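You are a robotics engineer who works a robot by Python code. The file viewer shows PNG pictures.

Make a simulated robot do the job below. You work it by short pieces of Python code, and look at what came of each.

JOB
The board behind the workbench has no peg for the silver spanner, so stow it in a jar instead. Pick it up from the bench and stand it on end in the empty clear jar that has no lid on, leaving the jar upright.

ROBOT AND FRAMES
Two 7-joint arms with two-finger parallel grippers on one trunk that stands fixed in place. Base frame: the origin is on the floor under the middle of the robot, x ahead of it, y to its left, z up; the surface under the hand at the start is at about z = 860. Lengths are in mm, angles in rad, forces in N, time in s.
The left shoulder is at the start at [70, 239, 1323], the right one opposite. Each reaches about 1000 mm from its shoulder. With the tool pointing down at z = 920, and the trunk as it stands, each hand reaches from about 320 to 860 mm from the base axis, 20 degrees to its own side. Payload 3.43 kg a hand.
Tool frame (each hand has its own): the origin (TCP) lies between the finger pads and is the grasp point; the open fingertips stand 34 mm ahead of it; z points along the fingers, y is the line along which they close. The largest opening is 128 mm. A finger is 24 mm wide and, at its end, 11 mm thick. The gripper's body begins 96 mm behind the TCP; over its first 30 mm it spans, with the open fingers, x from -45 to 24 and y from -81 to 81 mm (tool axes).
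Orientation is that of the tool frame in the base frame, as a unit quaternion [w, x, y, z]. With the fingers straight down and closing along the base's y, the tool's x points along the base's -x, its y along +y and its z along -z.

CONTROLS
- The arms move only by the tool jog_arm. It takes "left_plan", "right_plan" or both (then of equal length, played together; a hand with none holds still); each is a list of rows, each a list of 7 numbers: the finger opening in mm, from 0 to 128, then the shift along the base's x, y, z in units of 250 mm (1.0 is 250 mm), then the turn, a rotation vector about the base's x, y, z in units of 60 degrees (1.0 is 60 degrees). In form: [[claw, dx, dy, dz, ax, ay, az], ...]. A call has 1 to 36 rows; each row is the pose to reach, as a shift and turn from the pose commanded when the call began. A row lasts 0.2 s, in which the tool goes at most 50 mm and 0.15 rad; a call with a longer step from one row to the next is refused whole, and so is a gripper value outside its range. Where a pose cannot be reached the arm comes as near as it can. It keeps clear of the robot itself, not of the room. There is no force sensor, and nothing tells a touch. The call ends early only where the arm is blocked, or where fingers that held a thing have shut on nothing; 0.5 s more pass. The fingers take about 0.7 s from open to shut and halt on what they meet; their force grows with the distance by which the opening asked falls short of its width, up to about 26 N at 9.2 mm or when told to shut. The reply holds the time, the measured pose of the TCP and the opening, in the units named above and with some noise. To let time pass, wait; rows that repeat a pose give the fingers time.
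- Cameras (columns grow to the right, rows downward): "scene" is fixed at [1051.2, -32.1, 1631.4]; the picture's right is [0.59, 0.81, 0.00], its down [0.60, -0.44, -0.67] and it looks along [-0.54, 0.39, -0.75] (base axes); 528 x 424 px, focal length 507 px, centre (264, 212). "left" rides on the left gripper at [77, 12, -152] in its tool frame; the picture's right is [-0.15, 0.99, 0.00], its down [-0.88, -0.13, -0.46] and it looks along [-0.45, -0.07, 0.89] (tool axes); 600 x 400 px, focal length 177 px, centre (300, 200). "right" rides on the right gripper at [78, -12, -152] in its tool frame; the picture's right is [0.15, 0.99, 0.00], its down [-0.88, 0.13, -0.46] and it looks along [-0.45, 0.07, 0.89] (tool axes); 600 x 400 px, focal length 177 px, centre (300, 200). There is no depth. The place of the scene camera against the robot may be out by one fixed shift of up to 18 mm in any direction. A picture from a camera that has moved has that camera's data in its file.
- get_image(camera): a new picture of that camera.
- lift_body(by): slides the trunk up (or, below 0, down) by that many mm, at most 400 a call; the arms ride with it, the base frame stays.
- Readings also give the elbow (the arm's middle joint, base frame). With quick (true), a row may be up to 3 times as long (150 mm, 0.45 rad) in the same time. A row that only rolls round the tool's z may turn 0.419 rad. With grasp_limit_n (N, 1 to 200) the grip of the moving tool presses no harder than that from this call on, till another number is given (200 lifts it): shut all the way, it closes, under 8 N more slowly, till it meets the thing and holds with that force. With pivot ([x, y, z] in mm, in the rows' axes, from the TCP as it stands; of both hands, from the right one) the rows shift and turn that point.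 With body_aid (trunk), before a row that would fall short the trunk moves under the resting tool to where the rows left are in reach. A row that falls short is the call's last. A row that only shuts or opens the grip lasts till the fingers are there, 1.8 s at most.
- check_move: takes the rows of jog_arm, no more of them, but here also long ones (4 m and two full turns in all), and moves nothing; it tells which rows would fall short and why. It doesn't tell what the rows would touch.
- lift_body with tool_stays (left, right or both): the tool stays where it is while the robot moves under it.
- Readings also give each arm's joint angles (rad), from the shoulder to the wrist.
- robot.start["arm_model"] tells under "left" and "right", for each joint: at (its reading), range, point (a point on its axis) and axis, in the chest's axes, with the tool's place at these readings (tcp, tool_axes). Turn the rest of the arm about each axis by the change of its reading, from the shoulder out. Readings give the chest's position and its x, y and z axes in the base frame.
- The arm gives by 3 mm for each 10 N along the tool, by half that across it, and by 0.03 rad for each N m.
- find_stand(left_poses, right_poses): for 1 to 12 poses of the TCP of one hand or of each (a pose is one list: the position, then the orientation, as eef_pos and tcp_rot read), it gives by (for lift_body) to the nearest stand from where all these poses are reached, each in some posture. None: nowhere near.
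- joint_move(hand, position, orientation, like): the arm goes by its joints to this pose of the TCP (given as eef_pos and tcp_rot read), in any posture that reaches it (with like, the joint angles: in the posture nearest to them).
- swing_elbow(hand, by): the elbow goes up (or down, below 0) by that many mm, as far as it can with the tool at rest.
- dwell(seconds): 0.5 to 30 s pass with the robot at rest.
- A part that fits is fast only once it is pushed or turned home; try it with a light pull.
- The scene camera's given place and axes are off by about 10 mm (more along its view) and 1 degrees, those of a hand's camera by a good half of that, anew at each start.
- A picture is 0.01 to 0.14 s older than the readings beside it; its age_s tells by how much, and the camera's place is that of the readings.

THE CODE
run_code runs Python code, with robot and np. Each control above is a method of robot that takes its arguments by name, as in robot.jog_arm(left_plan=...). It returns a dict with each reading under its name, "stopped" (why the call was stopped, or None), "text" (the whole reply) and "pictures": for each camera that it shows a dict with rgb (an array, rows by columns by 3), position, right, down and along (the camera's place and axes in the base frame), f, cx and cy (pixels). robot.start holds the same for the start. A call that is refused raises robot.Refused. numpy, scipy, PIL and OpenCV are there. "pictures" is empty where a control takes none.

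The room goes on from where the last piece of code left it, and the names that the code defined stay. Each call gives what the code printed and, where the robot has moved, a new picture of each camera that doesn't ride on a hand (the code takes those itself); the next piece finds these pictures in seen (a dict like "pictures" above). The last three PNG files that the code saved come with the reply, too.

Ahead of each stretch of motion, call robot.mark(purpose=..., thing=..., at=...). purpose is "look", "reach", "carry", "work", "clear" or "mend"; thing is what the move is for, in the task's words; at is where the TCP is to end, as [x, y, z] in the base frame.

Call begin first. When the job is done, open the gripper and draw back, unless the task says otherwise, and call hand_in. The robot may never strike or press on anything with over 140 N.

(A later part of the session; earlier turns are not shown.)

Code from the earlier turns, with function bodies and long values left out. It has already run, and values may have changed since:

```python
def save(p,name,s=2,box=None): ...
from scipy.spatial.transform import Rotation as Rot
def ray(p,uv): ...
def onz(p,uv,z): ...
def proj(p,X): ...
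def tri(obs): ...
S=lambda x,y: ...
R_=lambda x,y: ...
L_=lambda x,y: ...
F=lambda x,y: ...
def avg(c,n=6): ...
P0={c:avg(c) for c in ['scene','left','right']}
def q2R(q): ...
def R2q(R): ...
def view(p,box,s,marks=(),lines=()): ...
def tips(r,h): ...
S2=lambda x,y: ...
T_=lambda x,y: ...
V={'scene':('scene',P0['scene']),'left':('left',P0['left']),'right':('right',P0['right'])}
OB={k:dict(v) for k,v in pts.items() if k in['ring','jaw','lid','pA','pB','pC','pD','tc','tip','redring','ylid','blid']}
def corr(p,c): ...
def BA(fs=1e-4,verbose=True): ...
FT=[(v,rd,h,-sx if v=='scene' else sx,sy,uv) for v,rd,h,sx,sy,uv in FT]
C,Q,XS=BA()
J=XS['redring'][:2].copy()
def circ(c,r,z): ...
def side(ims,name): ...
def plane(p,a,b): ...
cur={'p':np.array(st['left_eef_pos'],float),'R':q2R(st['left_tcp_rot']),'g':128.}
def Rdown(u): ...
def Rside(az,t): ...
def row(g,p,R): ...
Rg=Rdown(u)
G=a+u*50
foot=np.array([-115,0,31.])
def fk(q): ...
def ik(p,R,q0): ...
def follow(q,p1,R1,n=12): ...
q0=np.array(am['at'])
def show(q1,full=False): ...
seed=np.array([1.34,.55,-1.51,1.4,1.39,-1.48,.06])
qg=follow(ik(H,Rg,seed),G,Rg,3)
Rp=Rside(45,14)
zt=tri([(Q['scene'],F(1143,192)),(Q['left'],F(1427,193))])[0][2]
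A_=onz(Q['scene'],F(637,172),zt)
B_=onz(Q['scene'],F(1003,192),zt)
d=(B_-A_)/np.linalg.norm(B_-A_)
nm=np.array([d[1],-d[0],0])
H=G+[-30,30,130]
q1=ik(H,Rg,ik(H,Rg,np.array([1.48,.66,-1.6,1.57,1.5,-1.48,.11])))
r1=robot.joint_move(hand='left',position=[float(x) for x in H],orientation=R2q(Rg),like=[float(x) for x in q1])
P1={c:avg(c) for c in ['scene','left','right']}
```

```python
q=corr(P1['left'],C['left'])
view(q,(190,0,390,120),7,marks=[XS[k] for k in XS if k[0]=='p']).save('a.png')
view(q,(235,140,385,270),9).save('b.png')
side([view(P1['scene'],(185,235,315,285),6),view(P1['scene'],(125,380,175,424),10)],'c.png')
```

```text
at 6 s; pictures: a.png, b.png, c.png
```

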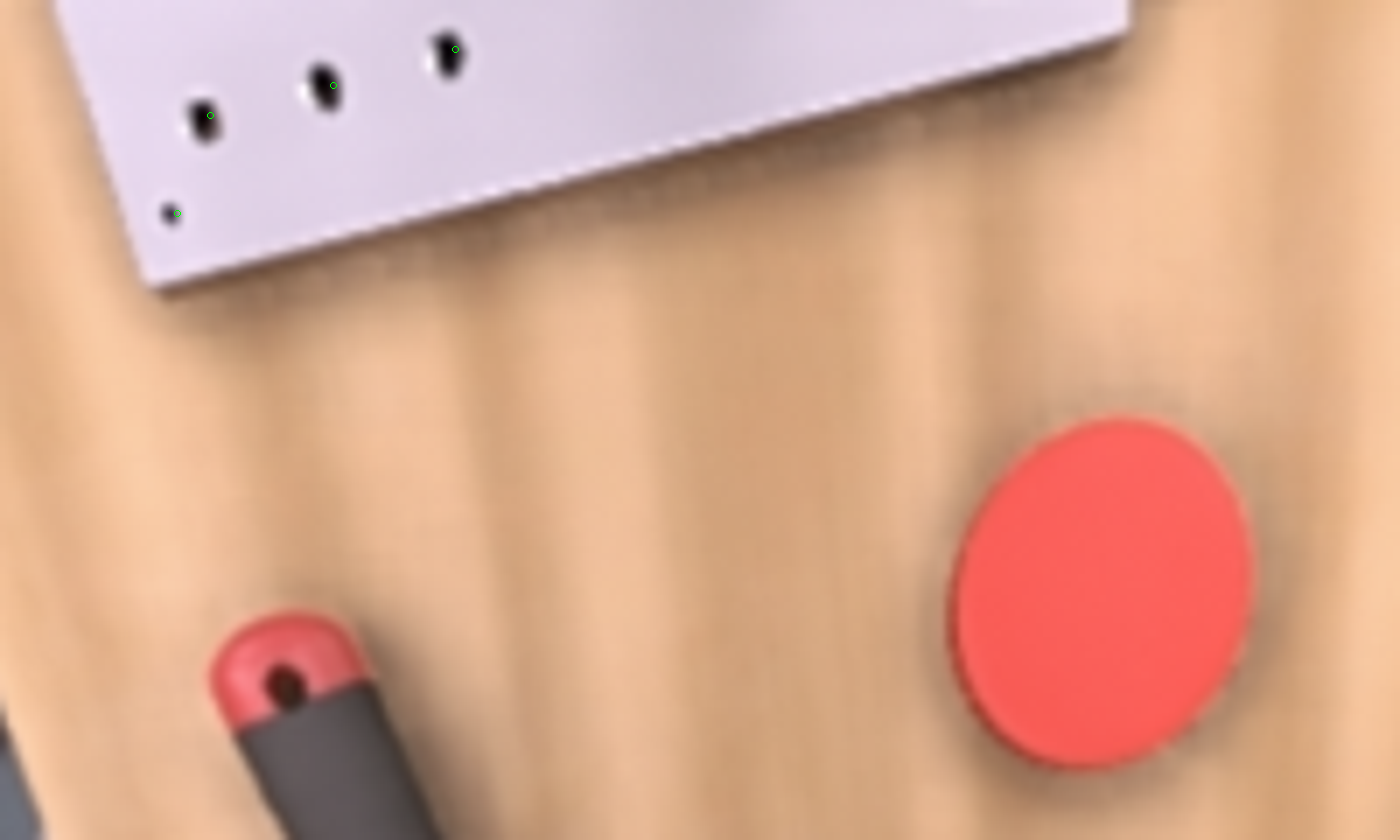

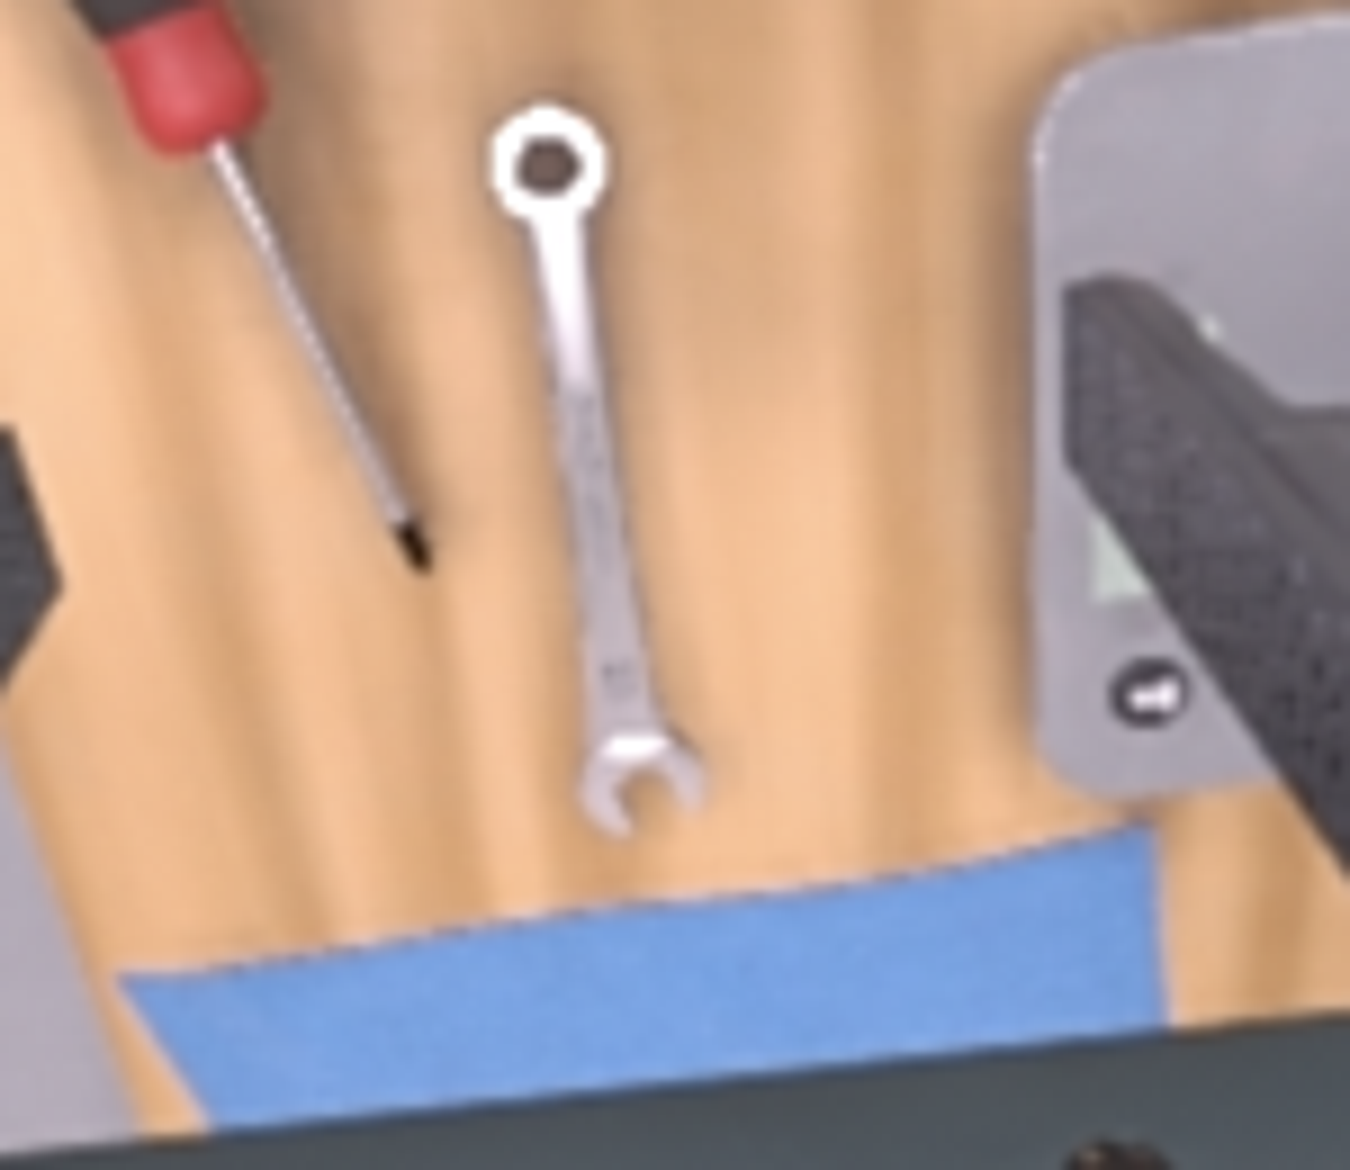

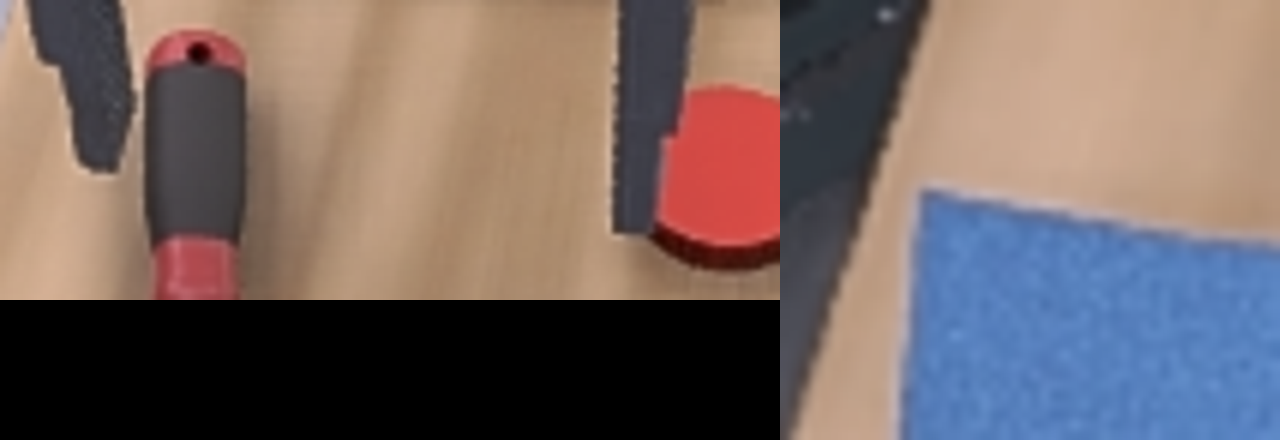

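```python
V['l1']=('left',P1['left'])
A1=lambda x,y:np.array([190+x/7,y/7]);B1=lambda x,y:np.array([235+x/9,140+y/9]);C1=lambda x,y:np.array([185+x/6,235+y/6])
for k,uv in dict(pA=A1(171,213),p50=A1(202,121),p51=A1(323,88),p52=A1(447,55),lid=A1(1106,598),ring=B1(548,164),tip=B1(425,573),jaw=B1(644,772)).items(): OB[k]['l1']=uv
OB['cl1']=dict(scene=np.array([125+(921-780)/10,380+19.0]),right=F(753,371),l1=B1(116,974))
OB['cl2']=dict(scene=F(775,1042),right=T_(943,346),l1=B1(1152,821))
OB['sdh']=dict(scene=C1(198,52),right=R_(538,194),l1=A1(286,686))
OB['T']=dict(scene=S(542,899),l1=B1(1150,692))
OB['spot']=dict(scene=S(792,635),l1=np.array([100+1230/4,30+522/4]))
FT+=[('scene',r1,'left',-1,-1,C1(117,173)),('scene',r1,'left',1,-1,C1(136,102)),('scene',r1,'left',-1,1,C1(613,233))]
_=BA(0.01)
C,Q,XS=BA()
J=XS['redring'][:2].copy()
for az in (10,25,40):
    Rp=Rside(az,14); pa=np.r_[J,975]-Rp@foot; pb=np.r_[J,864]-Rp@foot
    rows=[row(40,G+[0,0,50],Rg),row(40,G,Rg),row(0,G+[0,0,60],Rg),row(0,pa,Rp),row(0,pb,Rp),row(50,pb-Rp[:,2]*100,Rp)]
    print(az,robot.check_move(left_plan=rows)['text'])
```

```text
cost 41.55039054372142 w,zp [ 11.34026124 868.76793721] [0.21846074 1.15613094]
scene [11.4 -2.3 -4.5] [ 0.21 -0.02  0.8 ] 0.01
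left [ 3.7 -0.5  3.7] [ 0.46  0.61 -0.35] -0.005
right [-4.2 -1.5  6.6] [ 0.03  0.18 -0.45] -0.005
ring [652.1 238.3 866.8] [0.6 0.6 1.4]
jaw [754.8 135.  861.9] [0.7 0.6 1.6]
lid [649.1 368.8 872. ] [0.7 0.8 1.5]
tc [248.1 433.5 856.1] [1.5 1.2 2.1]
tip [684.  149.6 864.1] [0.6 0.6 1.4]
redring [750.4 498.  934.2] [1.  1.7 2. ]
ylid [875.2 524.  952.9] [0.9 1.9 2.1]
blid [615.3 597.6 957.3] [1.2 1.4 1.3]
cl1 [687.4   3.2 858.6] [0.7 0.8 1.7]
cl2 [865.7 196.2 858.8] [0.8 0.7 1.5]
sdh [527.3 256.1 890.1] [0.7 0.6 1.5]
T [825.5 225.9 876.5] [0.7 0.7 1.4]
spot [805.  350.8 876. ] [0.8 0.8 1.4]
{('blid', 'right'): array([-0. ,  1.6]), ('ft2', 'left'): array([-1. ,  0.1]), ('ft3', 'left'): array([-0.9,  0. ]), ('ft5', 'right'): array([-0.2,  0.8]), ('ft8', 'scene'): array([ 1.1, -0.4]), ('ft13', 'scene'): array([ 1.2, -0.2]), ('ft14', 'scene'): array([1.2, 0.2])}
cost 43.87483892626052 w,zp [ 11.36286187 869.50892386] [0.21877012 0.91565372]
scene [ 8.3 -2.3  4.8] [0.21 0.19 0.78] 0.0
left [ 4.2 -0.9  2. ] [ 0.29  0.56 -0.28] -0.0
right [-4.5 -1.6  5.4] [ 0.01  0.27 -0.37] -0.0
ring [652.5 238.3 867.5] [0.6 0.6 1.3]
jaw [754.8 135.  862.9] [0.7 0.7 1.5]
lid [649.7 368.6 872.6] [0.6 0.7 1.4]
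tc [249.6 433.9 857.1] [1.2 1.3 1.9]
tip [684.3 149.7 865.1] [0.6 0.6 1.3]
redring [750.9 497.5 935. ] [0.9 1.6 1.9]
ylid [875.4 523.1 953.8] [0.9 1.8 2. ]
blid [616.  597.3 958.1] [1.1 1.6 1.2]
cl1 [687.4   3.7 859.8] [0.8 0.7 1.6]
cl2 [865.3 195.9 860.1] [0.8 0.7 1.4]
sdh [527.7 256.4 890.4] [0.7 0.6 1.4]
T [825.3 225.5 877.6] [0.7 0.7 1.3]
spot [805.2 350.3 876.9] [0.7 0.7 1.3]
{('blid', 'right'): array([-0. ,  1.6]), ('ft2', 'left'): array([-1.5,  0.1]), ('ft3', 'left'): array([-1.4, -0.1]), ('ft5', 'right'): array([-0.2,  0.9]), ('ft8', 'scene'): array([ 1.2, -0.6]), ('ft13', 'scene'): array([ 1.2, -0.1]), ('ft14', 'scene'): array([1.3, 0.2])}
10 every row is in reach
25 every row is in reach
40 every row is in reach
at 6 s; pictures: scene
```

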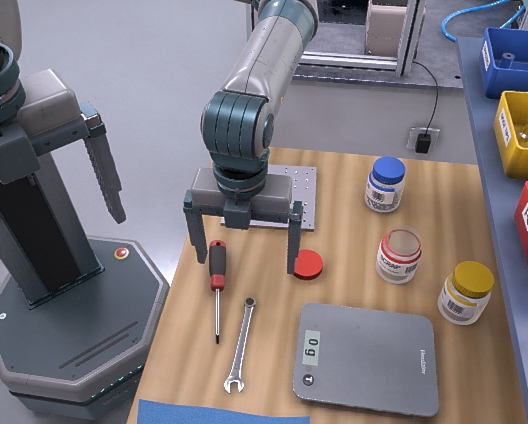

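```python
a=XS['ring'].copy(); b=onz(Q['l1'],B1(626,725),863); b2=onz(Q['scene'],np.array([210+251/10,290+865/10]),863)
u=(b+b2)/2-a;u[2]=0;u/=np.linalg.norm(u);print(b,b2,np.degrees(np.arctan2(u[1],u[0])))
Rg=Rdown(u);G=a+u*50;G[2]=892.5
ease=lambda s:s*s*(3-2*s)
def bez(cp,s):
    cp=[np.array(c,float) for c in cp]
    while len(cp)>1: cp=[x*(1-s)+y*s for x,y in zip(cp,cp[1:])]
    return cp[0]
def slerp(Ra,Rb,s): return Rot.from_rotvec(Rot.from_matrix(Rb@Ra.T).as_rotvec()*s).as_matrix()@Ra
def play(poses,**kw):
    r=robot.jog_arm(left_plan=[row(*x) for x in poses],**kw)
    cur.update(g=poses[-1][0],p=poses[-1][1].copy(),R=poses[-1][2].copy())
    print('stopped',r['stopped'],'cmd',cur['p'].round(1),'is',r['left_eef_pos'],'rot err',Rot.from_matrix(q2R(r['left_tcp_rot'])@cur['R'].T).as_rotvec().round(3),'gap',r['left_finger_gap'],r['left_joint angles'],r['left_elbow'])
    return r
n=10;poses=[]
for i in range(1,n+1):
    s=i/n;e=1-(1-ease(s))**1.3
    poses.append((128+(38-128)*min(1,s/0.5),bez([cur['p'],G+[0,0,70],G+[0,0,45],G],e),slerp(cur['R'],Rg,min(1,2*s))))
print([x[1].round() for x in poses])
robot.mark(purpose='reach',thing='silver spanner',at=[float(x) for x in G])
r2=play(poses)
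P2={c:avg(c,3) for c in ['scene','left','right']}
view(corr(P2['left'],C['left']),(200,100,400,280),6).save('a.png')
side([view(corr(P2['scene'],C['scene']),(200,280,290,400),8,marks=tips(r2,'left')),view(corr(P2['right'],C['right']),(325,125,405,195),9)],'b.png')
```

```text
[744.34674188 142.99107341 863.        ] [747.43451499 141.39127492 863.        ] -45.820126693403125
[array([ 660.,  230., 1018.]), array([ 667.,  223., 1002.]), array([676., 215., 981.]), array([682., 208., 960.]), array([685., 205., 941.]), array([687., 203., 924.]), array([687., 202., 910.]), array([687., 202., 899.]), array([687., 202., 894.]), array([687., 202., 892.])]
stopped None cmd [687.4 202.4 892.5] is [687.7, 200.7, 894.4] rot err [ 0.002 -0.001  0.   ] gap 37.8 [1.292, 0.522, -1.607, 1.344, 1.367, -1.346, 0.051] [441.6, 427.7, 1213.2]
scene pos sd [0. 0. 0.]
left pos sd [0. 0. 0.]
right pos sd [0. 0. 0.]
at 9 s; pictures: scene, a.png, b.png
```

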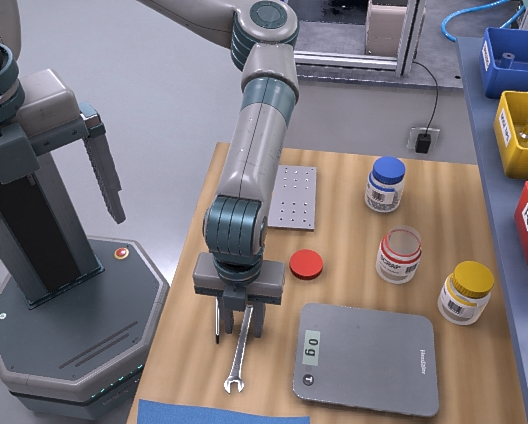

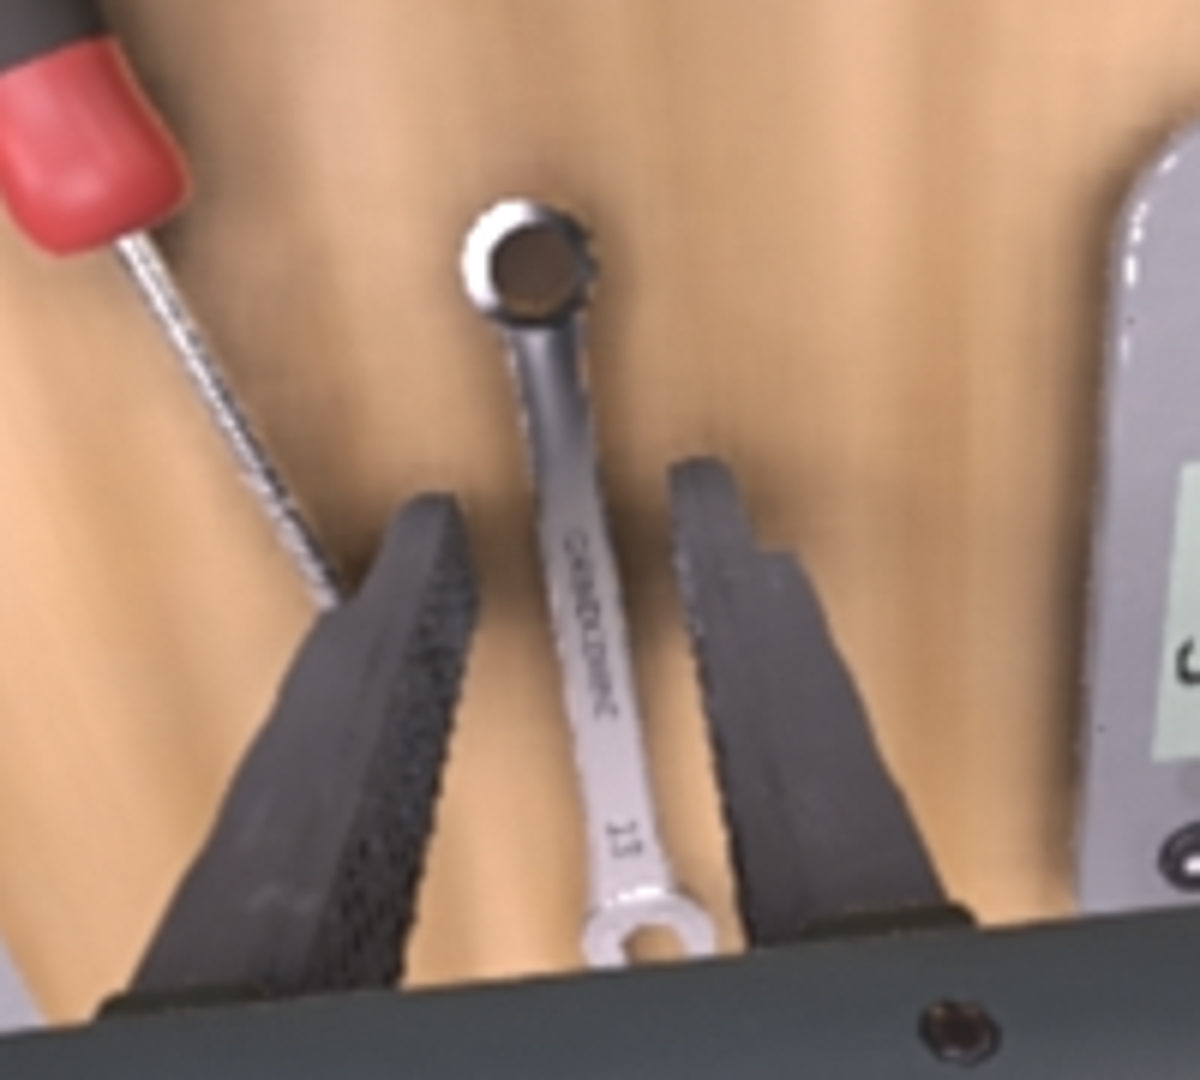

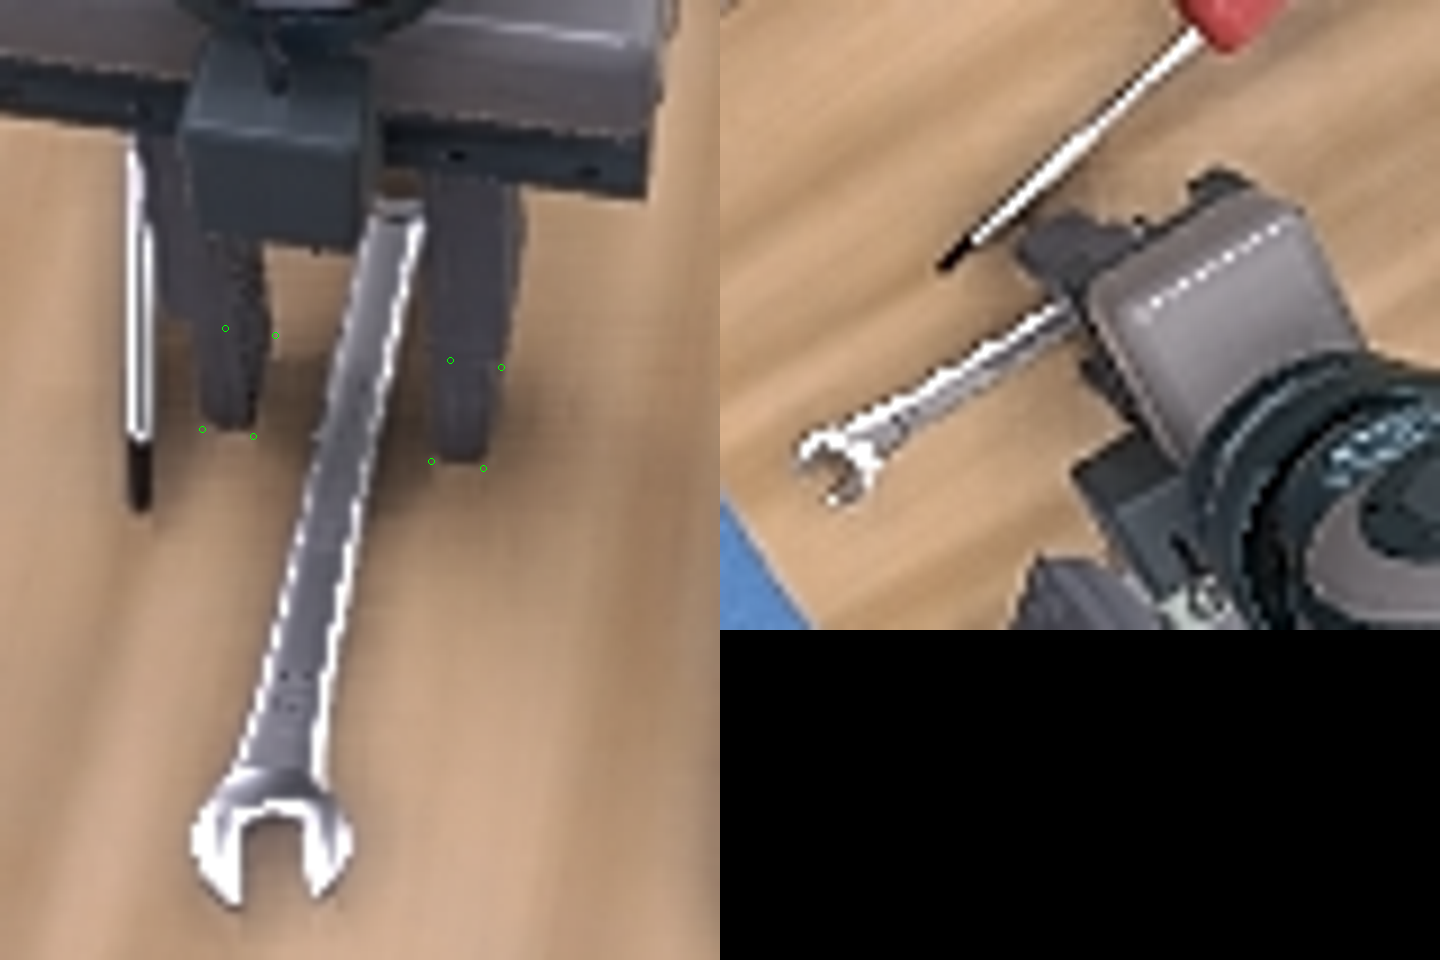

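```python
G2=G+[0,0,1.3]
robot.mark(purpose='reach',thing='silver spanner',at=[float(x) for x in G2])
r3=play([(26,G2,Rg),(0,G2,Rg)])
P3={c:avg(c,3) for c in ['scene','left']}
view(corr(P3['left'],C['left']),(200,100,400,280),6).save('a.png')
view(corr(P3['scene'],C['scene']),(200,280,290,400),8,marks=tips(r3,'left')).save('b.png')
```

```text
stopped None cmd [687.4 202.4 893.8] is [687.3, 201.0, 894.5] rot err [0. 0. 0.] gap 12.5 [1.292, 0.524, -1.607, 1.346, 1.368, -1.346, 0.051] [441.6, 427.7, 1213.2]
scene pos sd [0. 0. 0.]
left pos sd [0. 0. 0.]
at 9 s; pictures: scene, a.png, b.png
```

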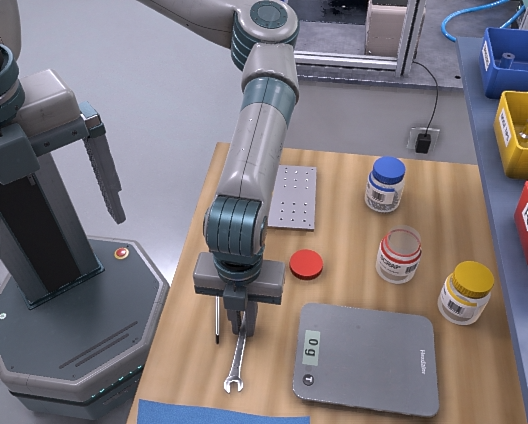

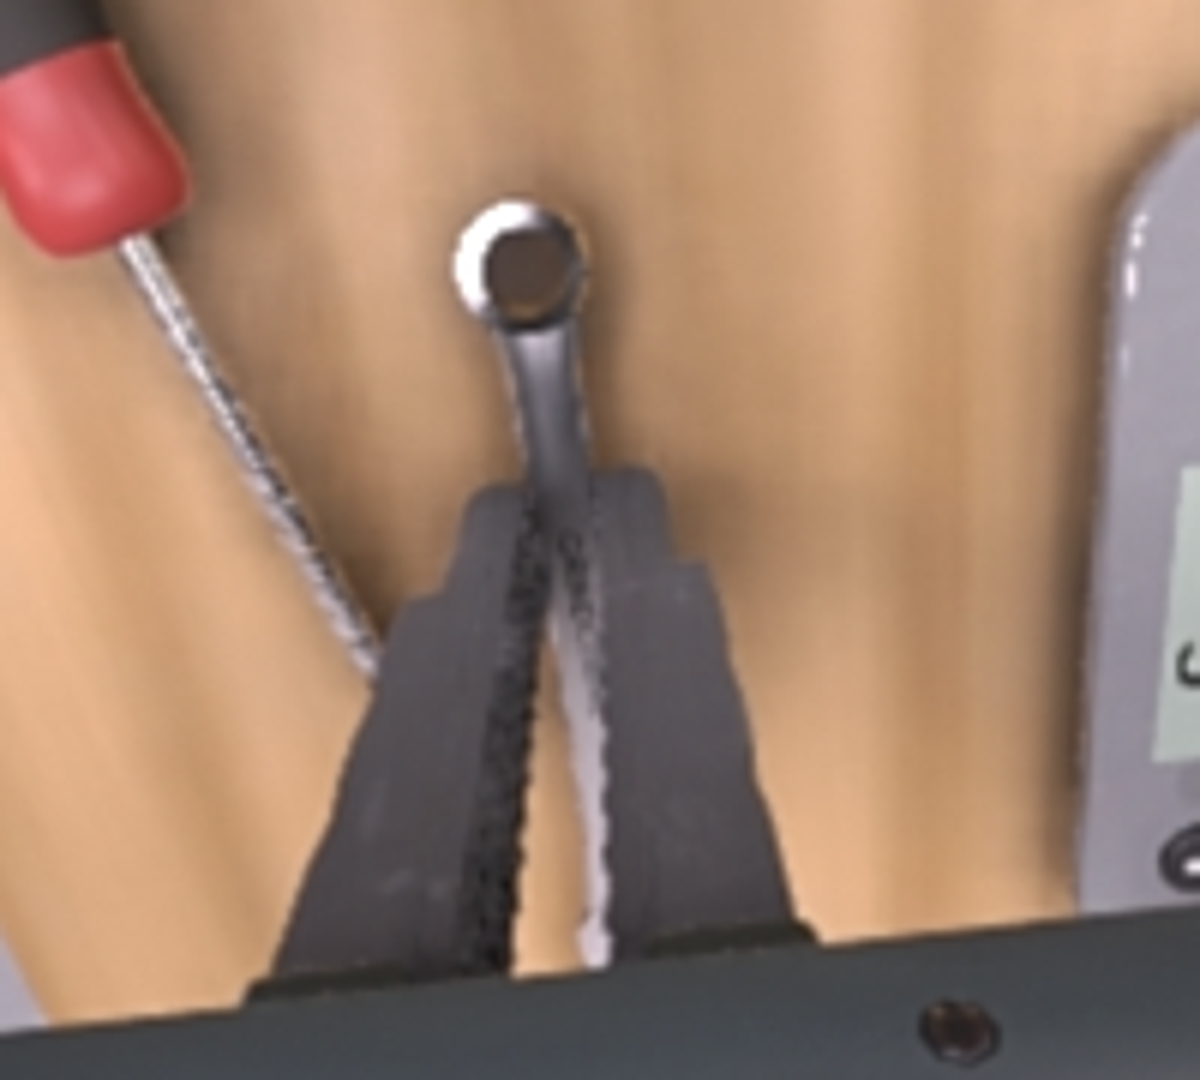

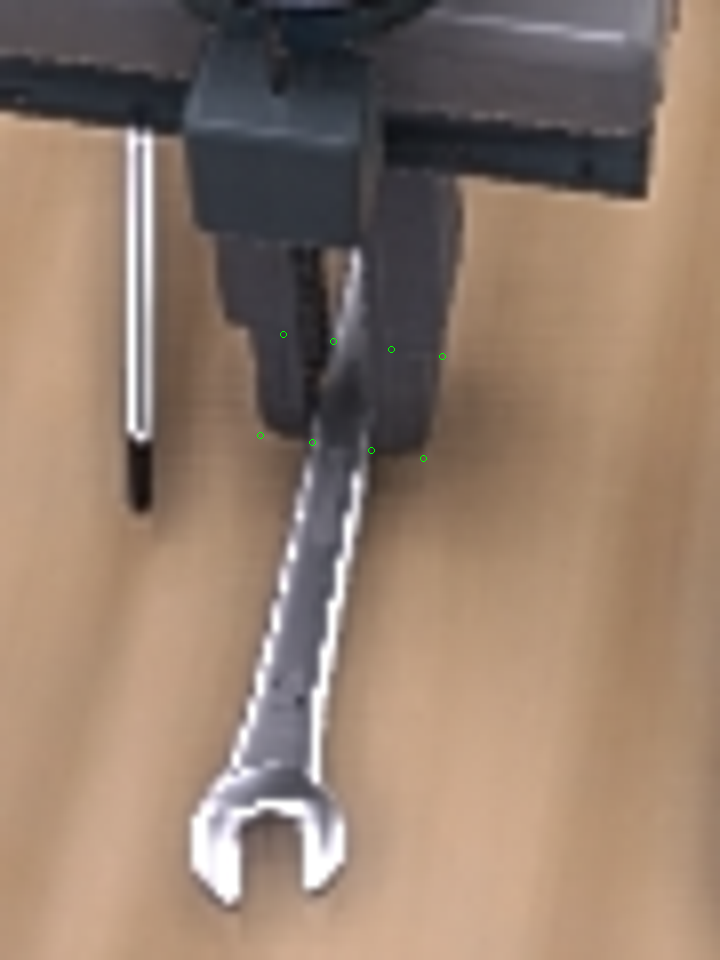

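```python
Rm=q2R(r3['left_tcp_rot']);pm=np.array(r3['left_eef_pos'])
for uv in [(232,905),(316,893),(193,835),(345,840)]:
    print((Rm.T@(onz(Q['scene'],np.array([200+uv[0]/8,280+uv[1]/8]),864)-pm)).round(1))
edge=np.array([[568,777,1147],[1019,299,1175.]])
E=np.linspace(edge[0],edge[1],20)
view(corr(P0['right'],C['right']),(400,170,600,400),5,marks=E).save('a.png')
view(corr(P0['scene'],C['scene']),(420,20,528,424),3,marks=E).save('b.png')
view(corr(P1['left'],C['left']),(0,0,600,400),2,marks=E).save('c.png')
```

```text
[-112.7   -2.4   30.5]
[-107.9   13.1   30.5]
[-100.3  -12.7   30.5]
[-96.7  16.7  30.5]
at 9 s; pictures: a.png, b.png, c.png
```

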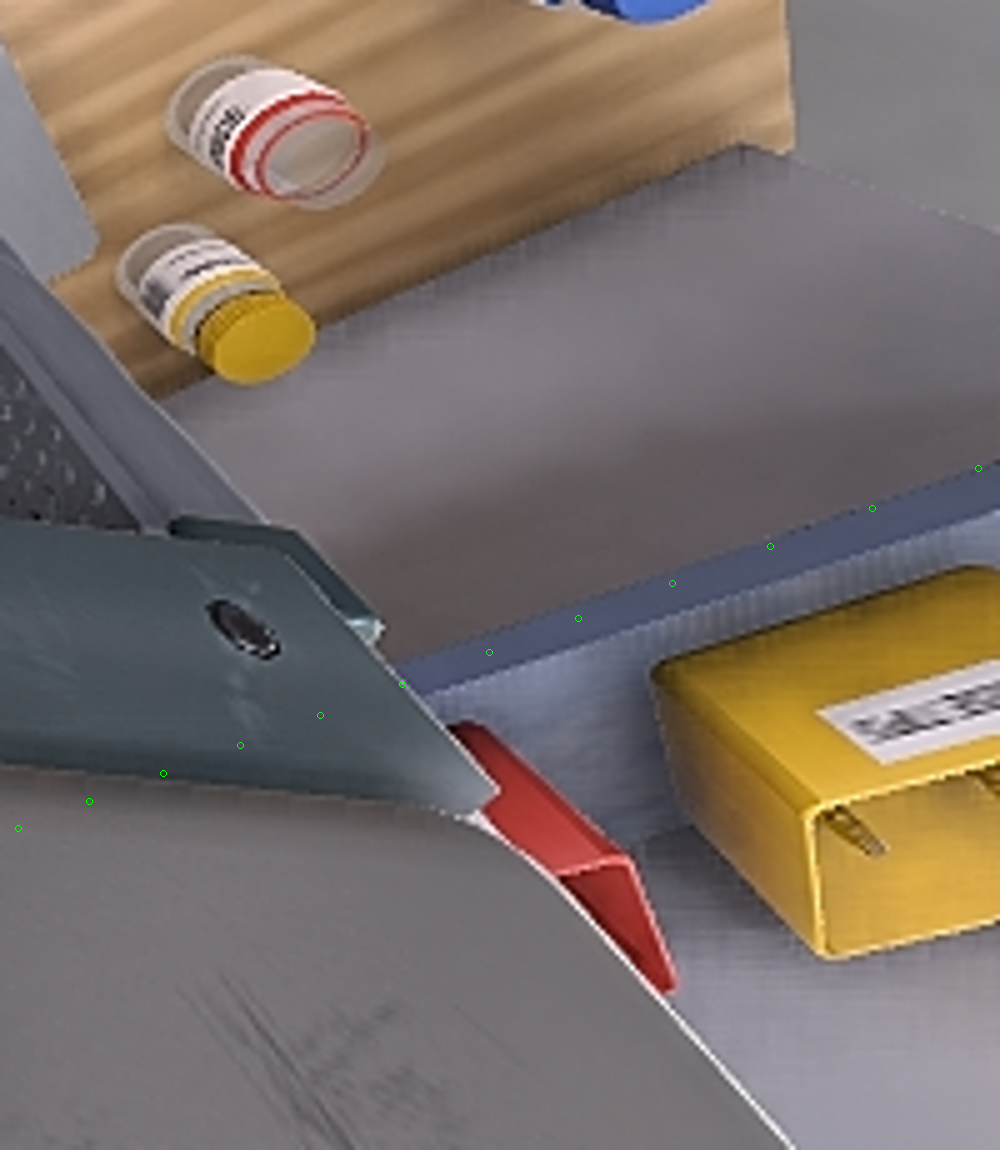

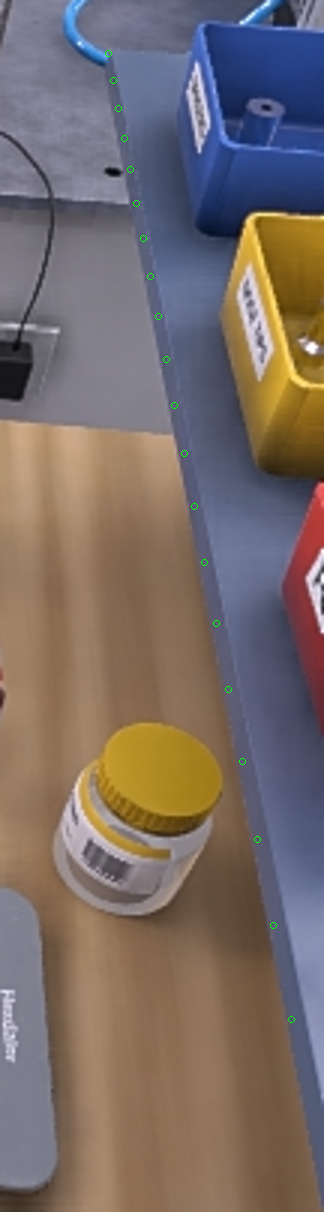

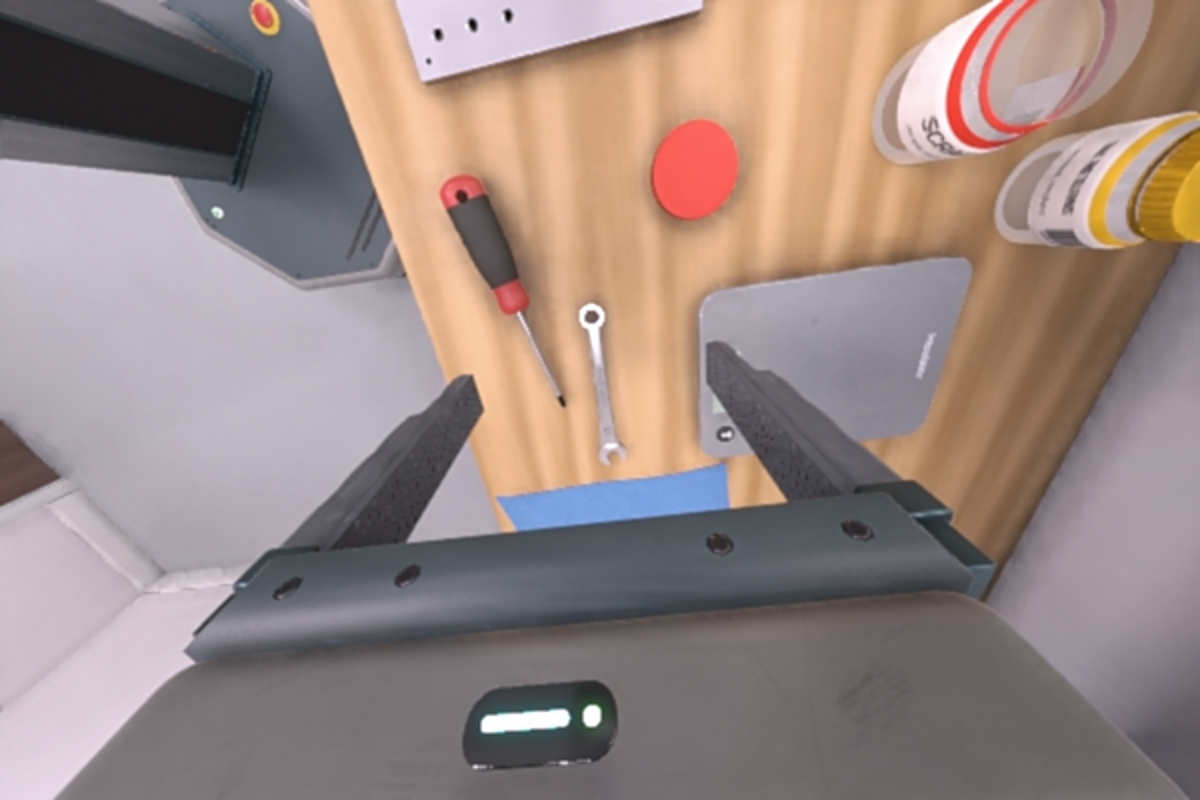

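```python
foot=np.array([-112.7,2,31.]); top=np.array([61,0,29.])
Ls=[circ(J,35,861),circ(J,29.5,935),circ(J,28,950)]
view(Q['l1'],(425,0,600,95),8,lines=Ls).save('a.png')
AZ=28; Rh=Rside(AZ,7); ph=np.r_[J,968]-Rh@foot
n=24;carry=[]
for i in range(1,n+1):
    s=i/n
    p=bez([G2,G2+[0,0,150],ph+[-50,-110,25],ph+[0,0,22],ph],ease(s))
    x=np.clip((s-0.1)/0.84,0,1); w=0.6*ease(x)+0.4*x
    carry.append((0,p,slerp(Rg,Rh,w)))
q=np.array(r3['left_joint angles']);pp,RR=G2,Rg
for g,p,R in carry:
    q=ik(p,R,q);ps=fk(q)[2]
    print(p.round(),'step',np.linalg.norm(p-pp).round(),round(Rot.from_matrix(R@RR.T).magnitude(),3),'foot',(p+R@foot).round(),'top n',((p+R@top)[:2]@[.72,.69]).round(),'wrist',ps[5].round(),'elb',ps[3].round());pp,RR=p,R
print(robot.check_move(left_plan=[row(*x) for x in carry])['text'])
```

```text
[687. 202. 897.] step 3.0 0.0 foot [767. 123. 866.] top n 634.0 wrist [ 687.  202. 1133.] elb [ 443.  422. 1214.]
[687. 203. 905.] step 9.0 0.0 foot [767. 123. 874.] top n 634.0 wrist [ 687.  203. 1141.] elb [ 444.  424. 1219.]
[687. 204. 919.] step 13.0 0.03 foot [766. 124. 886.] top n 637.0 wrist [ 686.  199. 1155.] elb [ 445.  425. 1227.]
[687. 208. 935.] step 17.0 0.064 foot [763. 126. 900.] top n 643.0 wrist [ 684.  192. 1171.] elb [ 449.  424. 1239.]
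[687. 215. 955.] step 20.0 0.081 foot [759. 131. 915.] top n 653.0 wrist [ 681.  185. 1189.] elb [ 451.  424. 1253.]
[688. 225. 975.] step 23.0 0.095 foot [754. 140. 930.] top n 665.0 wrist [ 676.  180. 1207.] elb [ 453.  426. 1269.]
[688. 240. 996.] step 25.0 0.108 foot [749. 154. 945.] top n 681.0 wrist [ 670.  177. 1223.] elb [ 453.  429. 1285.]
[ 690.  258. 1016.] step 27.0 0.118 foot [744. 172. 959.] top n 701.0 wrist [ 663.  178. 1237.] elb [ 452.  435. 1300.]
[ 691.  281. 1035.] step 29.0 0.127 foot [739. 196. 970.] top n 723.0 wrist [ 654.  183. 1247.] elb [ 448.  443. 1315.]
[ 694.  306. 1052.] step 30.0 0.134 foot [736. 224. 979.] top n 748.0 wrist [ 644.  192. 1252.] elb [ 443.  453. 1328.]
[ 697.  332. 1065.] step 30.0 0.139 foot [733. 255. 986.] top n 773.0 wrist [ 633.  204. 1253.] elb [ 435.  465. 1340.]
[ 701.  360. 1077.] step 30.0 0.141 foot [731. 288. 990.] top n 799.0 wrist [ 621.  220. 1249.] elb [ 426.  478. 1349.]
[ 706.  386. 1085.] step 28.0 0.142 foot [731. 321. 991.] top n 823.0 wrist [ 609.  238. 1241.] elb [ 417.  491. 1355.]
[ 711.  411. 1091.] step 26.0 0.141 foot [732. 353. 991.] top n 846.0 wrist [ 598.  257. 1229.] elb [ 407.  504. 1359.]
[ 716.  432. 1094.] step 23.0 0.138 foot [734. 384. 989.] top n 865.0 wrist [ 586.  277. 1215.] elb [ 397.  515. 1361.]
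[ 721.  451. 1096.] step 19.0 0.133 foot [736. 411. 987.] top n 880.0 wrist [ 576.  296. 1199.] elb [ 388.  526. 1361.]
[ 726.  465. 1095.] step 15.0 0.127 foot [739. 435. 983.] top n 892.0 wrist [ 566.  315. 1182.] elb [ 380.  534. 1360.]
[ 729.  476. 1094.] step 11.0 0.118 foot [742. 454. 980.] top n 900.0 wrist [ 557.  332. 1166.] elb [ 373.  541. 1358.]
[ 732.  483. 1092.] step 8.0 0.107 foot [745. 469. 976.] top n 904.0 wrist [ 548.  347. 1151.] elb [ 368.  547. 1356.]
[ 733.  488. 1089.] step 5.0 0.095 foot [747. 481. 974.] top n 906.0 wrist [ 541.  360. 1137.] elb [ 364.  551. 1353.]
[ 734.  490. 1087.] step 3.0 0.08 foot [749. 489. 971.] top n 905.0 wrist [ 535.  370. 1126.] elb [ 362.  553. 1351.]
[ 735.  491. 1085.] step 2.0 0.063 foot [750. 495. 970.] top n 904.0 wrist [ 530.  378. 1117.] elb [ 360.  555. 1349.]
[ 735.  491. 1084.] step 1.0 0.028 foot [751. 497. 968.] top n 903.0 wrist [ 528.  381. 1113.] elb [ 359.  556. 1348.]
[ 735.  491. 1084.] step 0.0 0.0 foot [751. 497. 968.] top n 903.0 wrist [ 528.  381. 1112.] elb [ 359.  556. 1348.]
every row is in reach
at 9 s; pictures: scene, a.png
```

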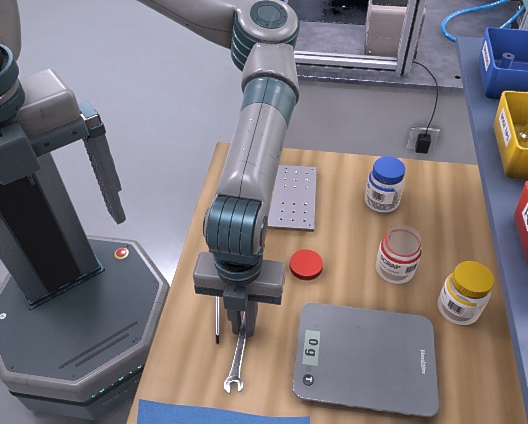

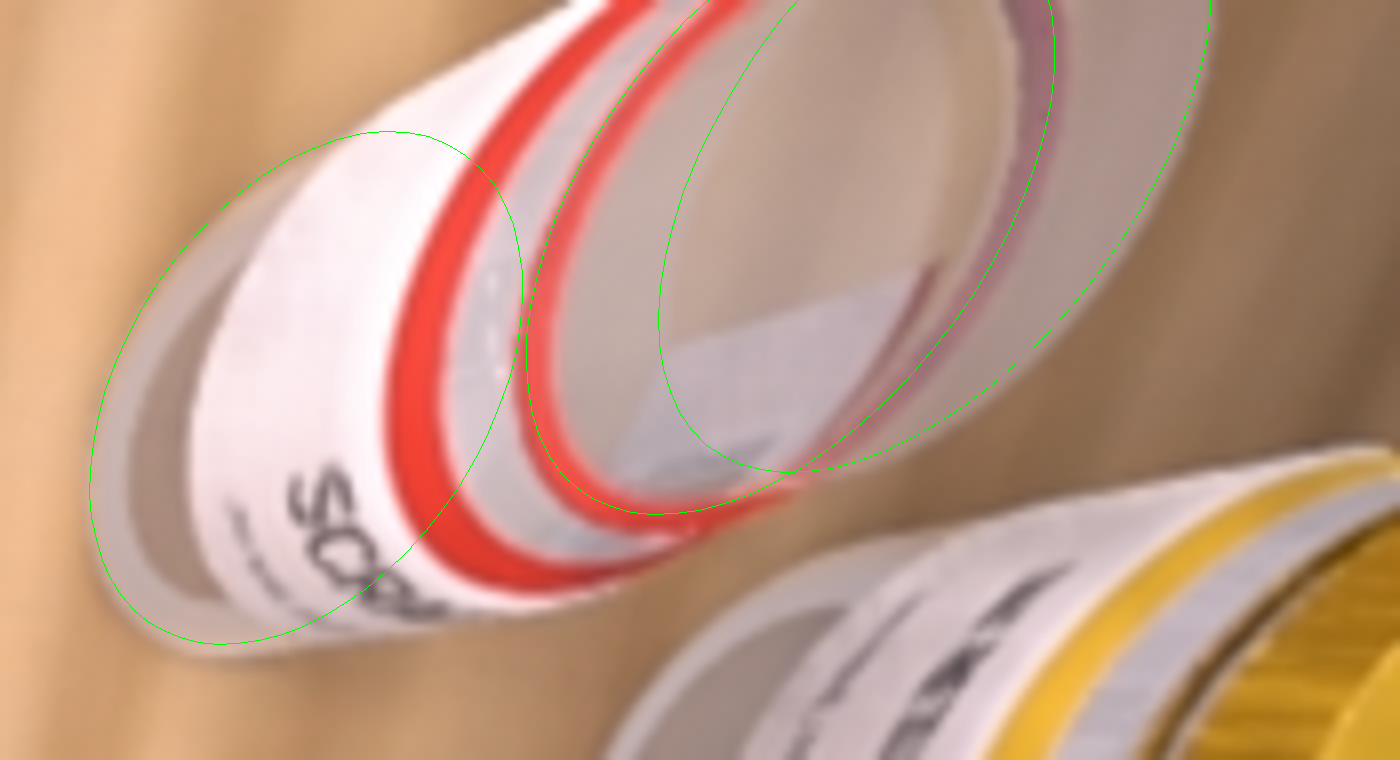

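```python
J=np.array([751.4,497.3]); ph=np.r_[J,968]-Rh@foot
carry=[]
for i in range(1,n+1):
    s=i/n
    p=bez([G2,G2+[0,15,140],ph+[-55,-85,25],ph+[0,0,22],ph],ease(s))
    x=np.clip((s-0.12)/0.85,0,1); w=0.6*ease(x)+0.4*x
    carry.append((0,p,slerp(Rg,Rh,w)))
print('min wrist y',min((p-R[:,2]*237)[1] for g,p,R in carry).round(),'max top n',max((p+R@top)[:2]@[.72,.69] for g,p,R in carry).round())
ck=robot.check_move(left_plan=[row(*x) for x in carry])['text'];print(ck)
assert 'every row' in ck and max((p+R@top)[:2]@[.72,.69] for g,p,R in carry)<922
robot.mark(purpose='carry',thing='silver spanner',at=[float(x) for x in np.r_[J,864]-Rside(AZ,14)@foot])
r4=play(carry)
P4={c:avg(c,4) for c in ['scene','left','right']}
def over(r,Pn):
    Rm=q2R(r['left_tcp_rot']);pm=np.array(r['left_eef_pos'])
    M=[pm+Rm@np.array(v) for v in [(-112.7,-2.4,30.5),(-107.9,13.1,30.5),(-100.3,-12.7,30.5),(-96.7,16.7,30.5),(51,0,27)]]
    Ls=[circ(J,28,950)]
    view(corr(Pn['scene'],C['scene']),(340,120,480,300),6,marks=M,lines=Ls).save('a.png')
    view(corr(Pn['right'],C['right']),(420,140,580,260),7,marks=M,lines=Ls).save('b.png')
    view(corr(Pn['left'],C['left']),(150,60,450,290),4,marks=M,lines=Ls).save('c.png')
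over(r4,P4)
```

```text
min wrist y 196.0 max top n 908.0
every row is in reach
stopped None cmd [ 735.4  491.1 1083.6] is [736.0, 490.4, 1082.2] rot err [-0.002  0.003 -0.002] gap 12.5 [1.553, 0.993, -2.147, 1.85, -0.182, -1.367, -1.018] [329.1, 582.7, 1302.0]
scene pos sd [0. 0. 0.]
left pos sd [0. 0. 0.]
right pos sd [0. 0. 0.]
at 15 s; pictures: scene, a.png, b.png, c.png
```

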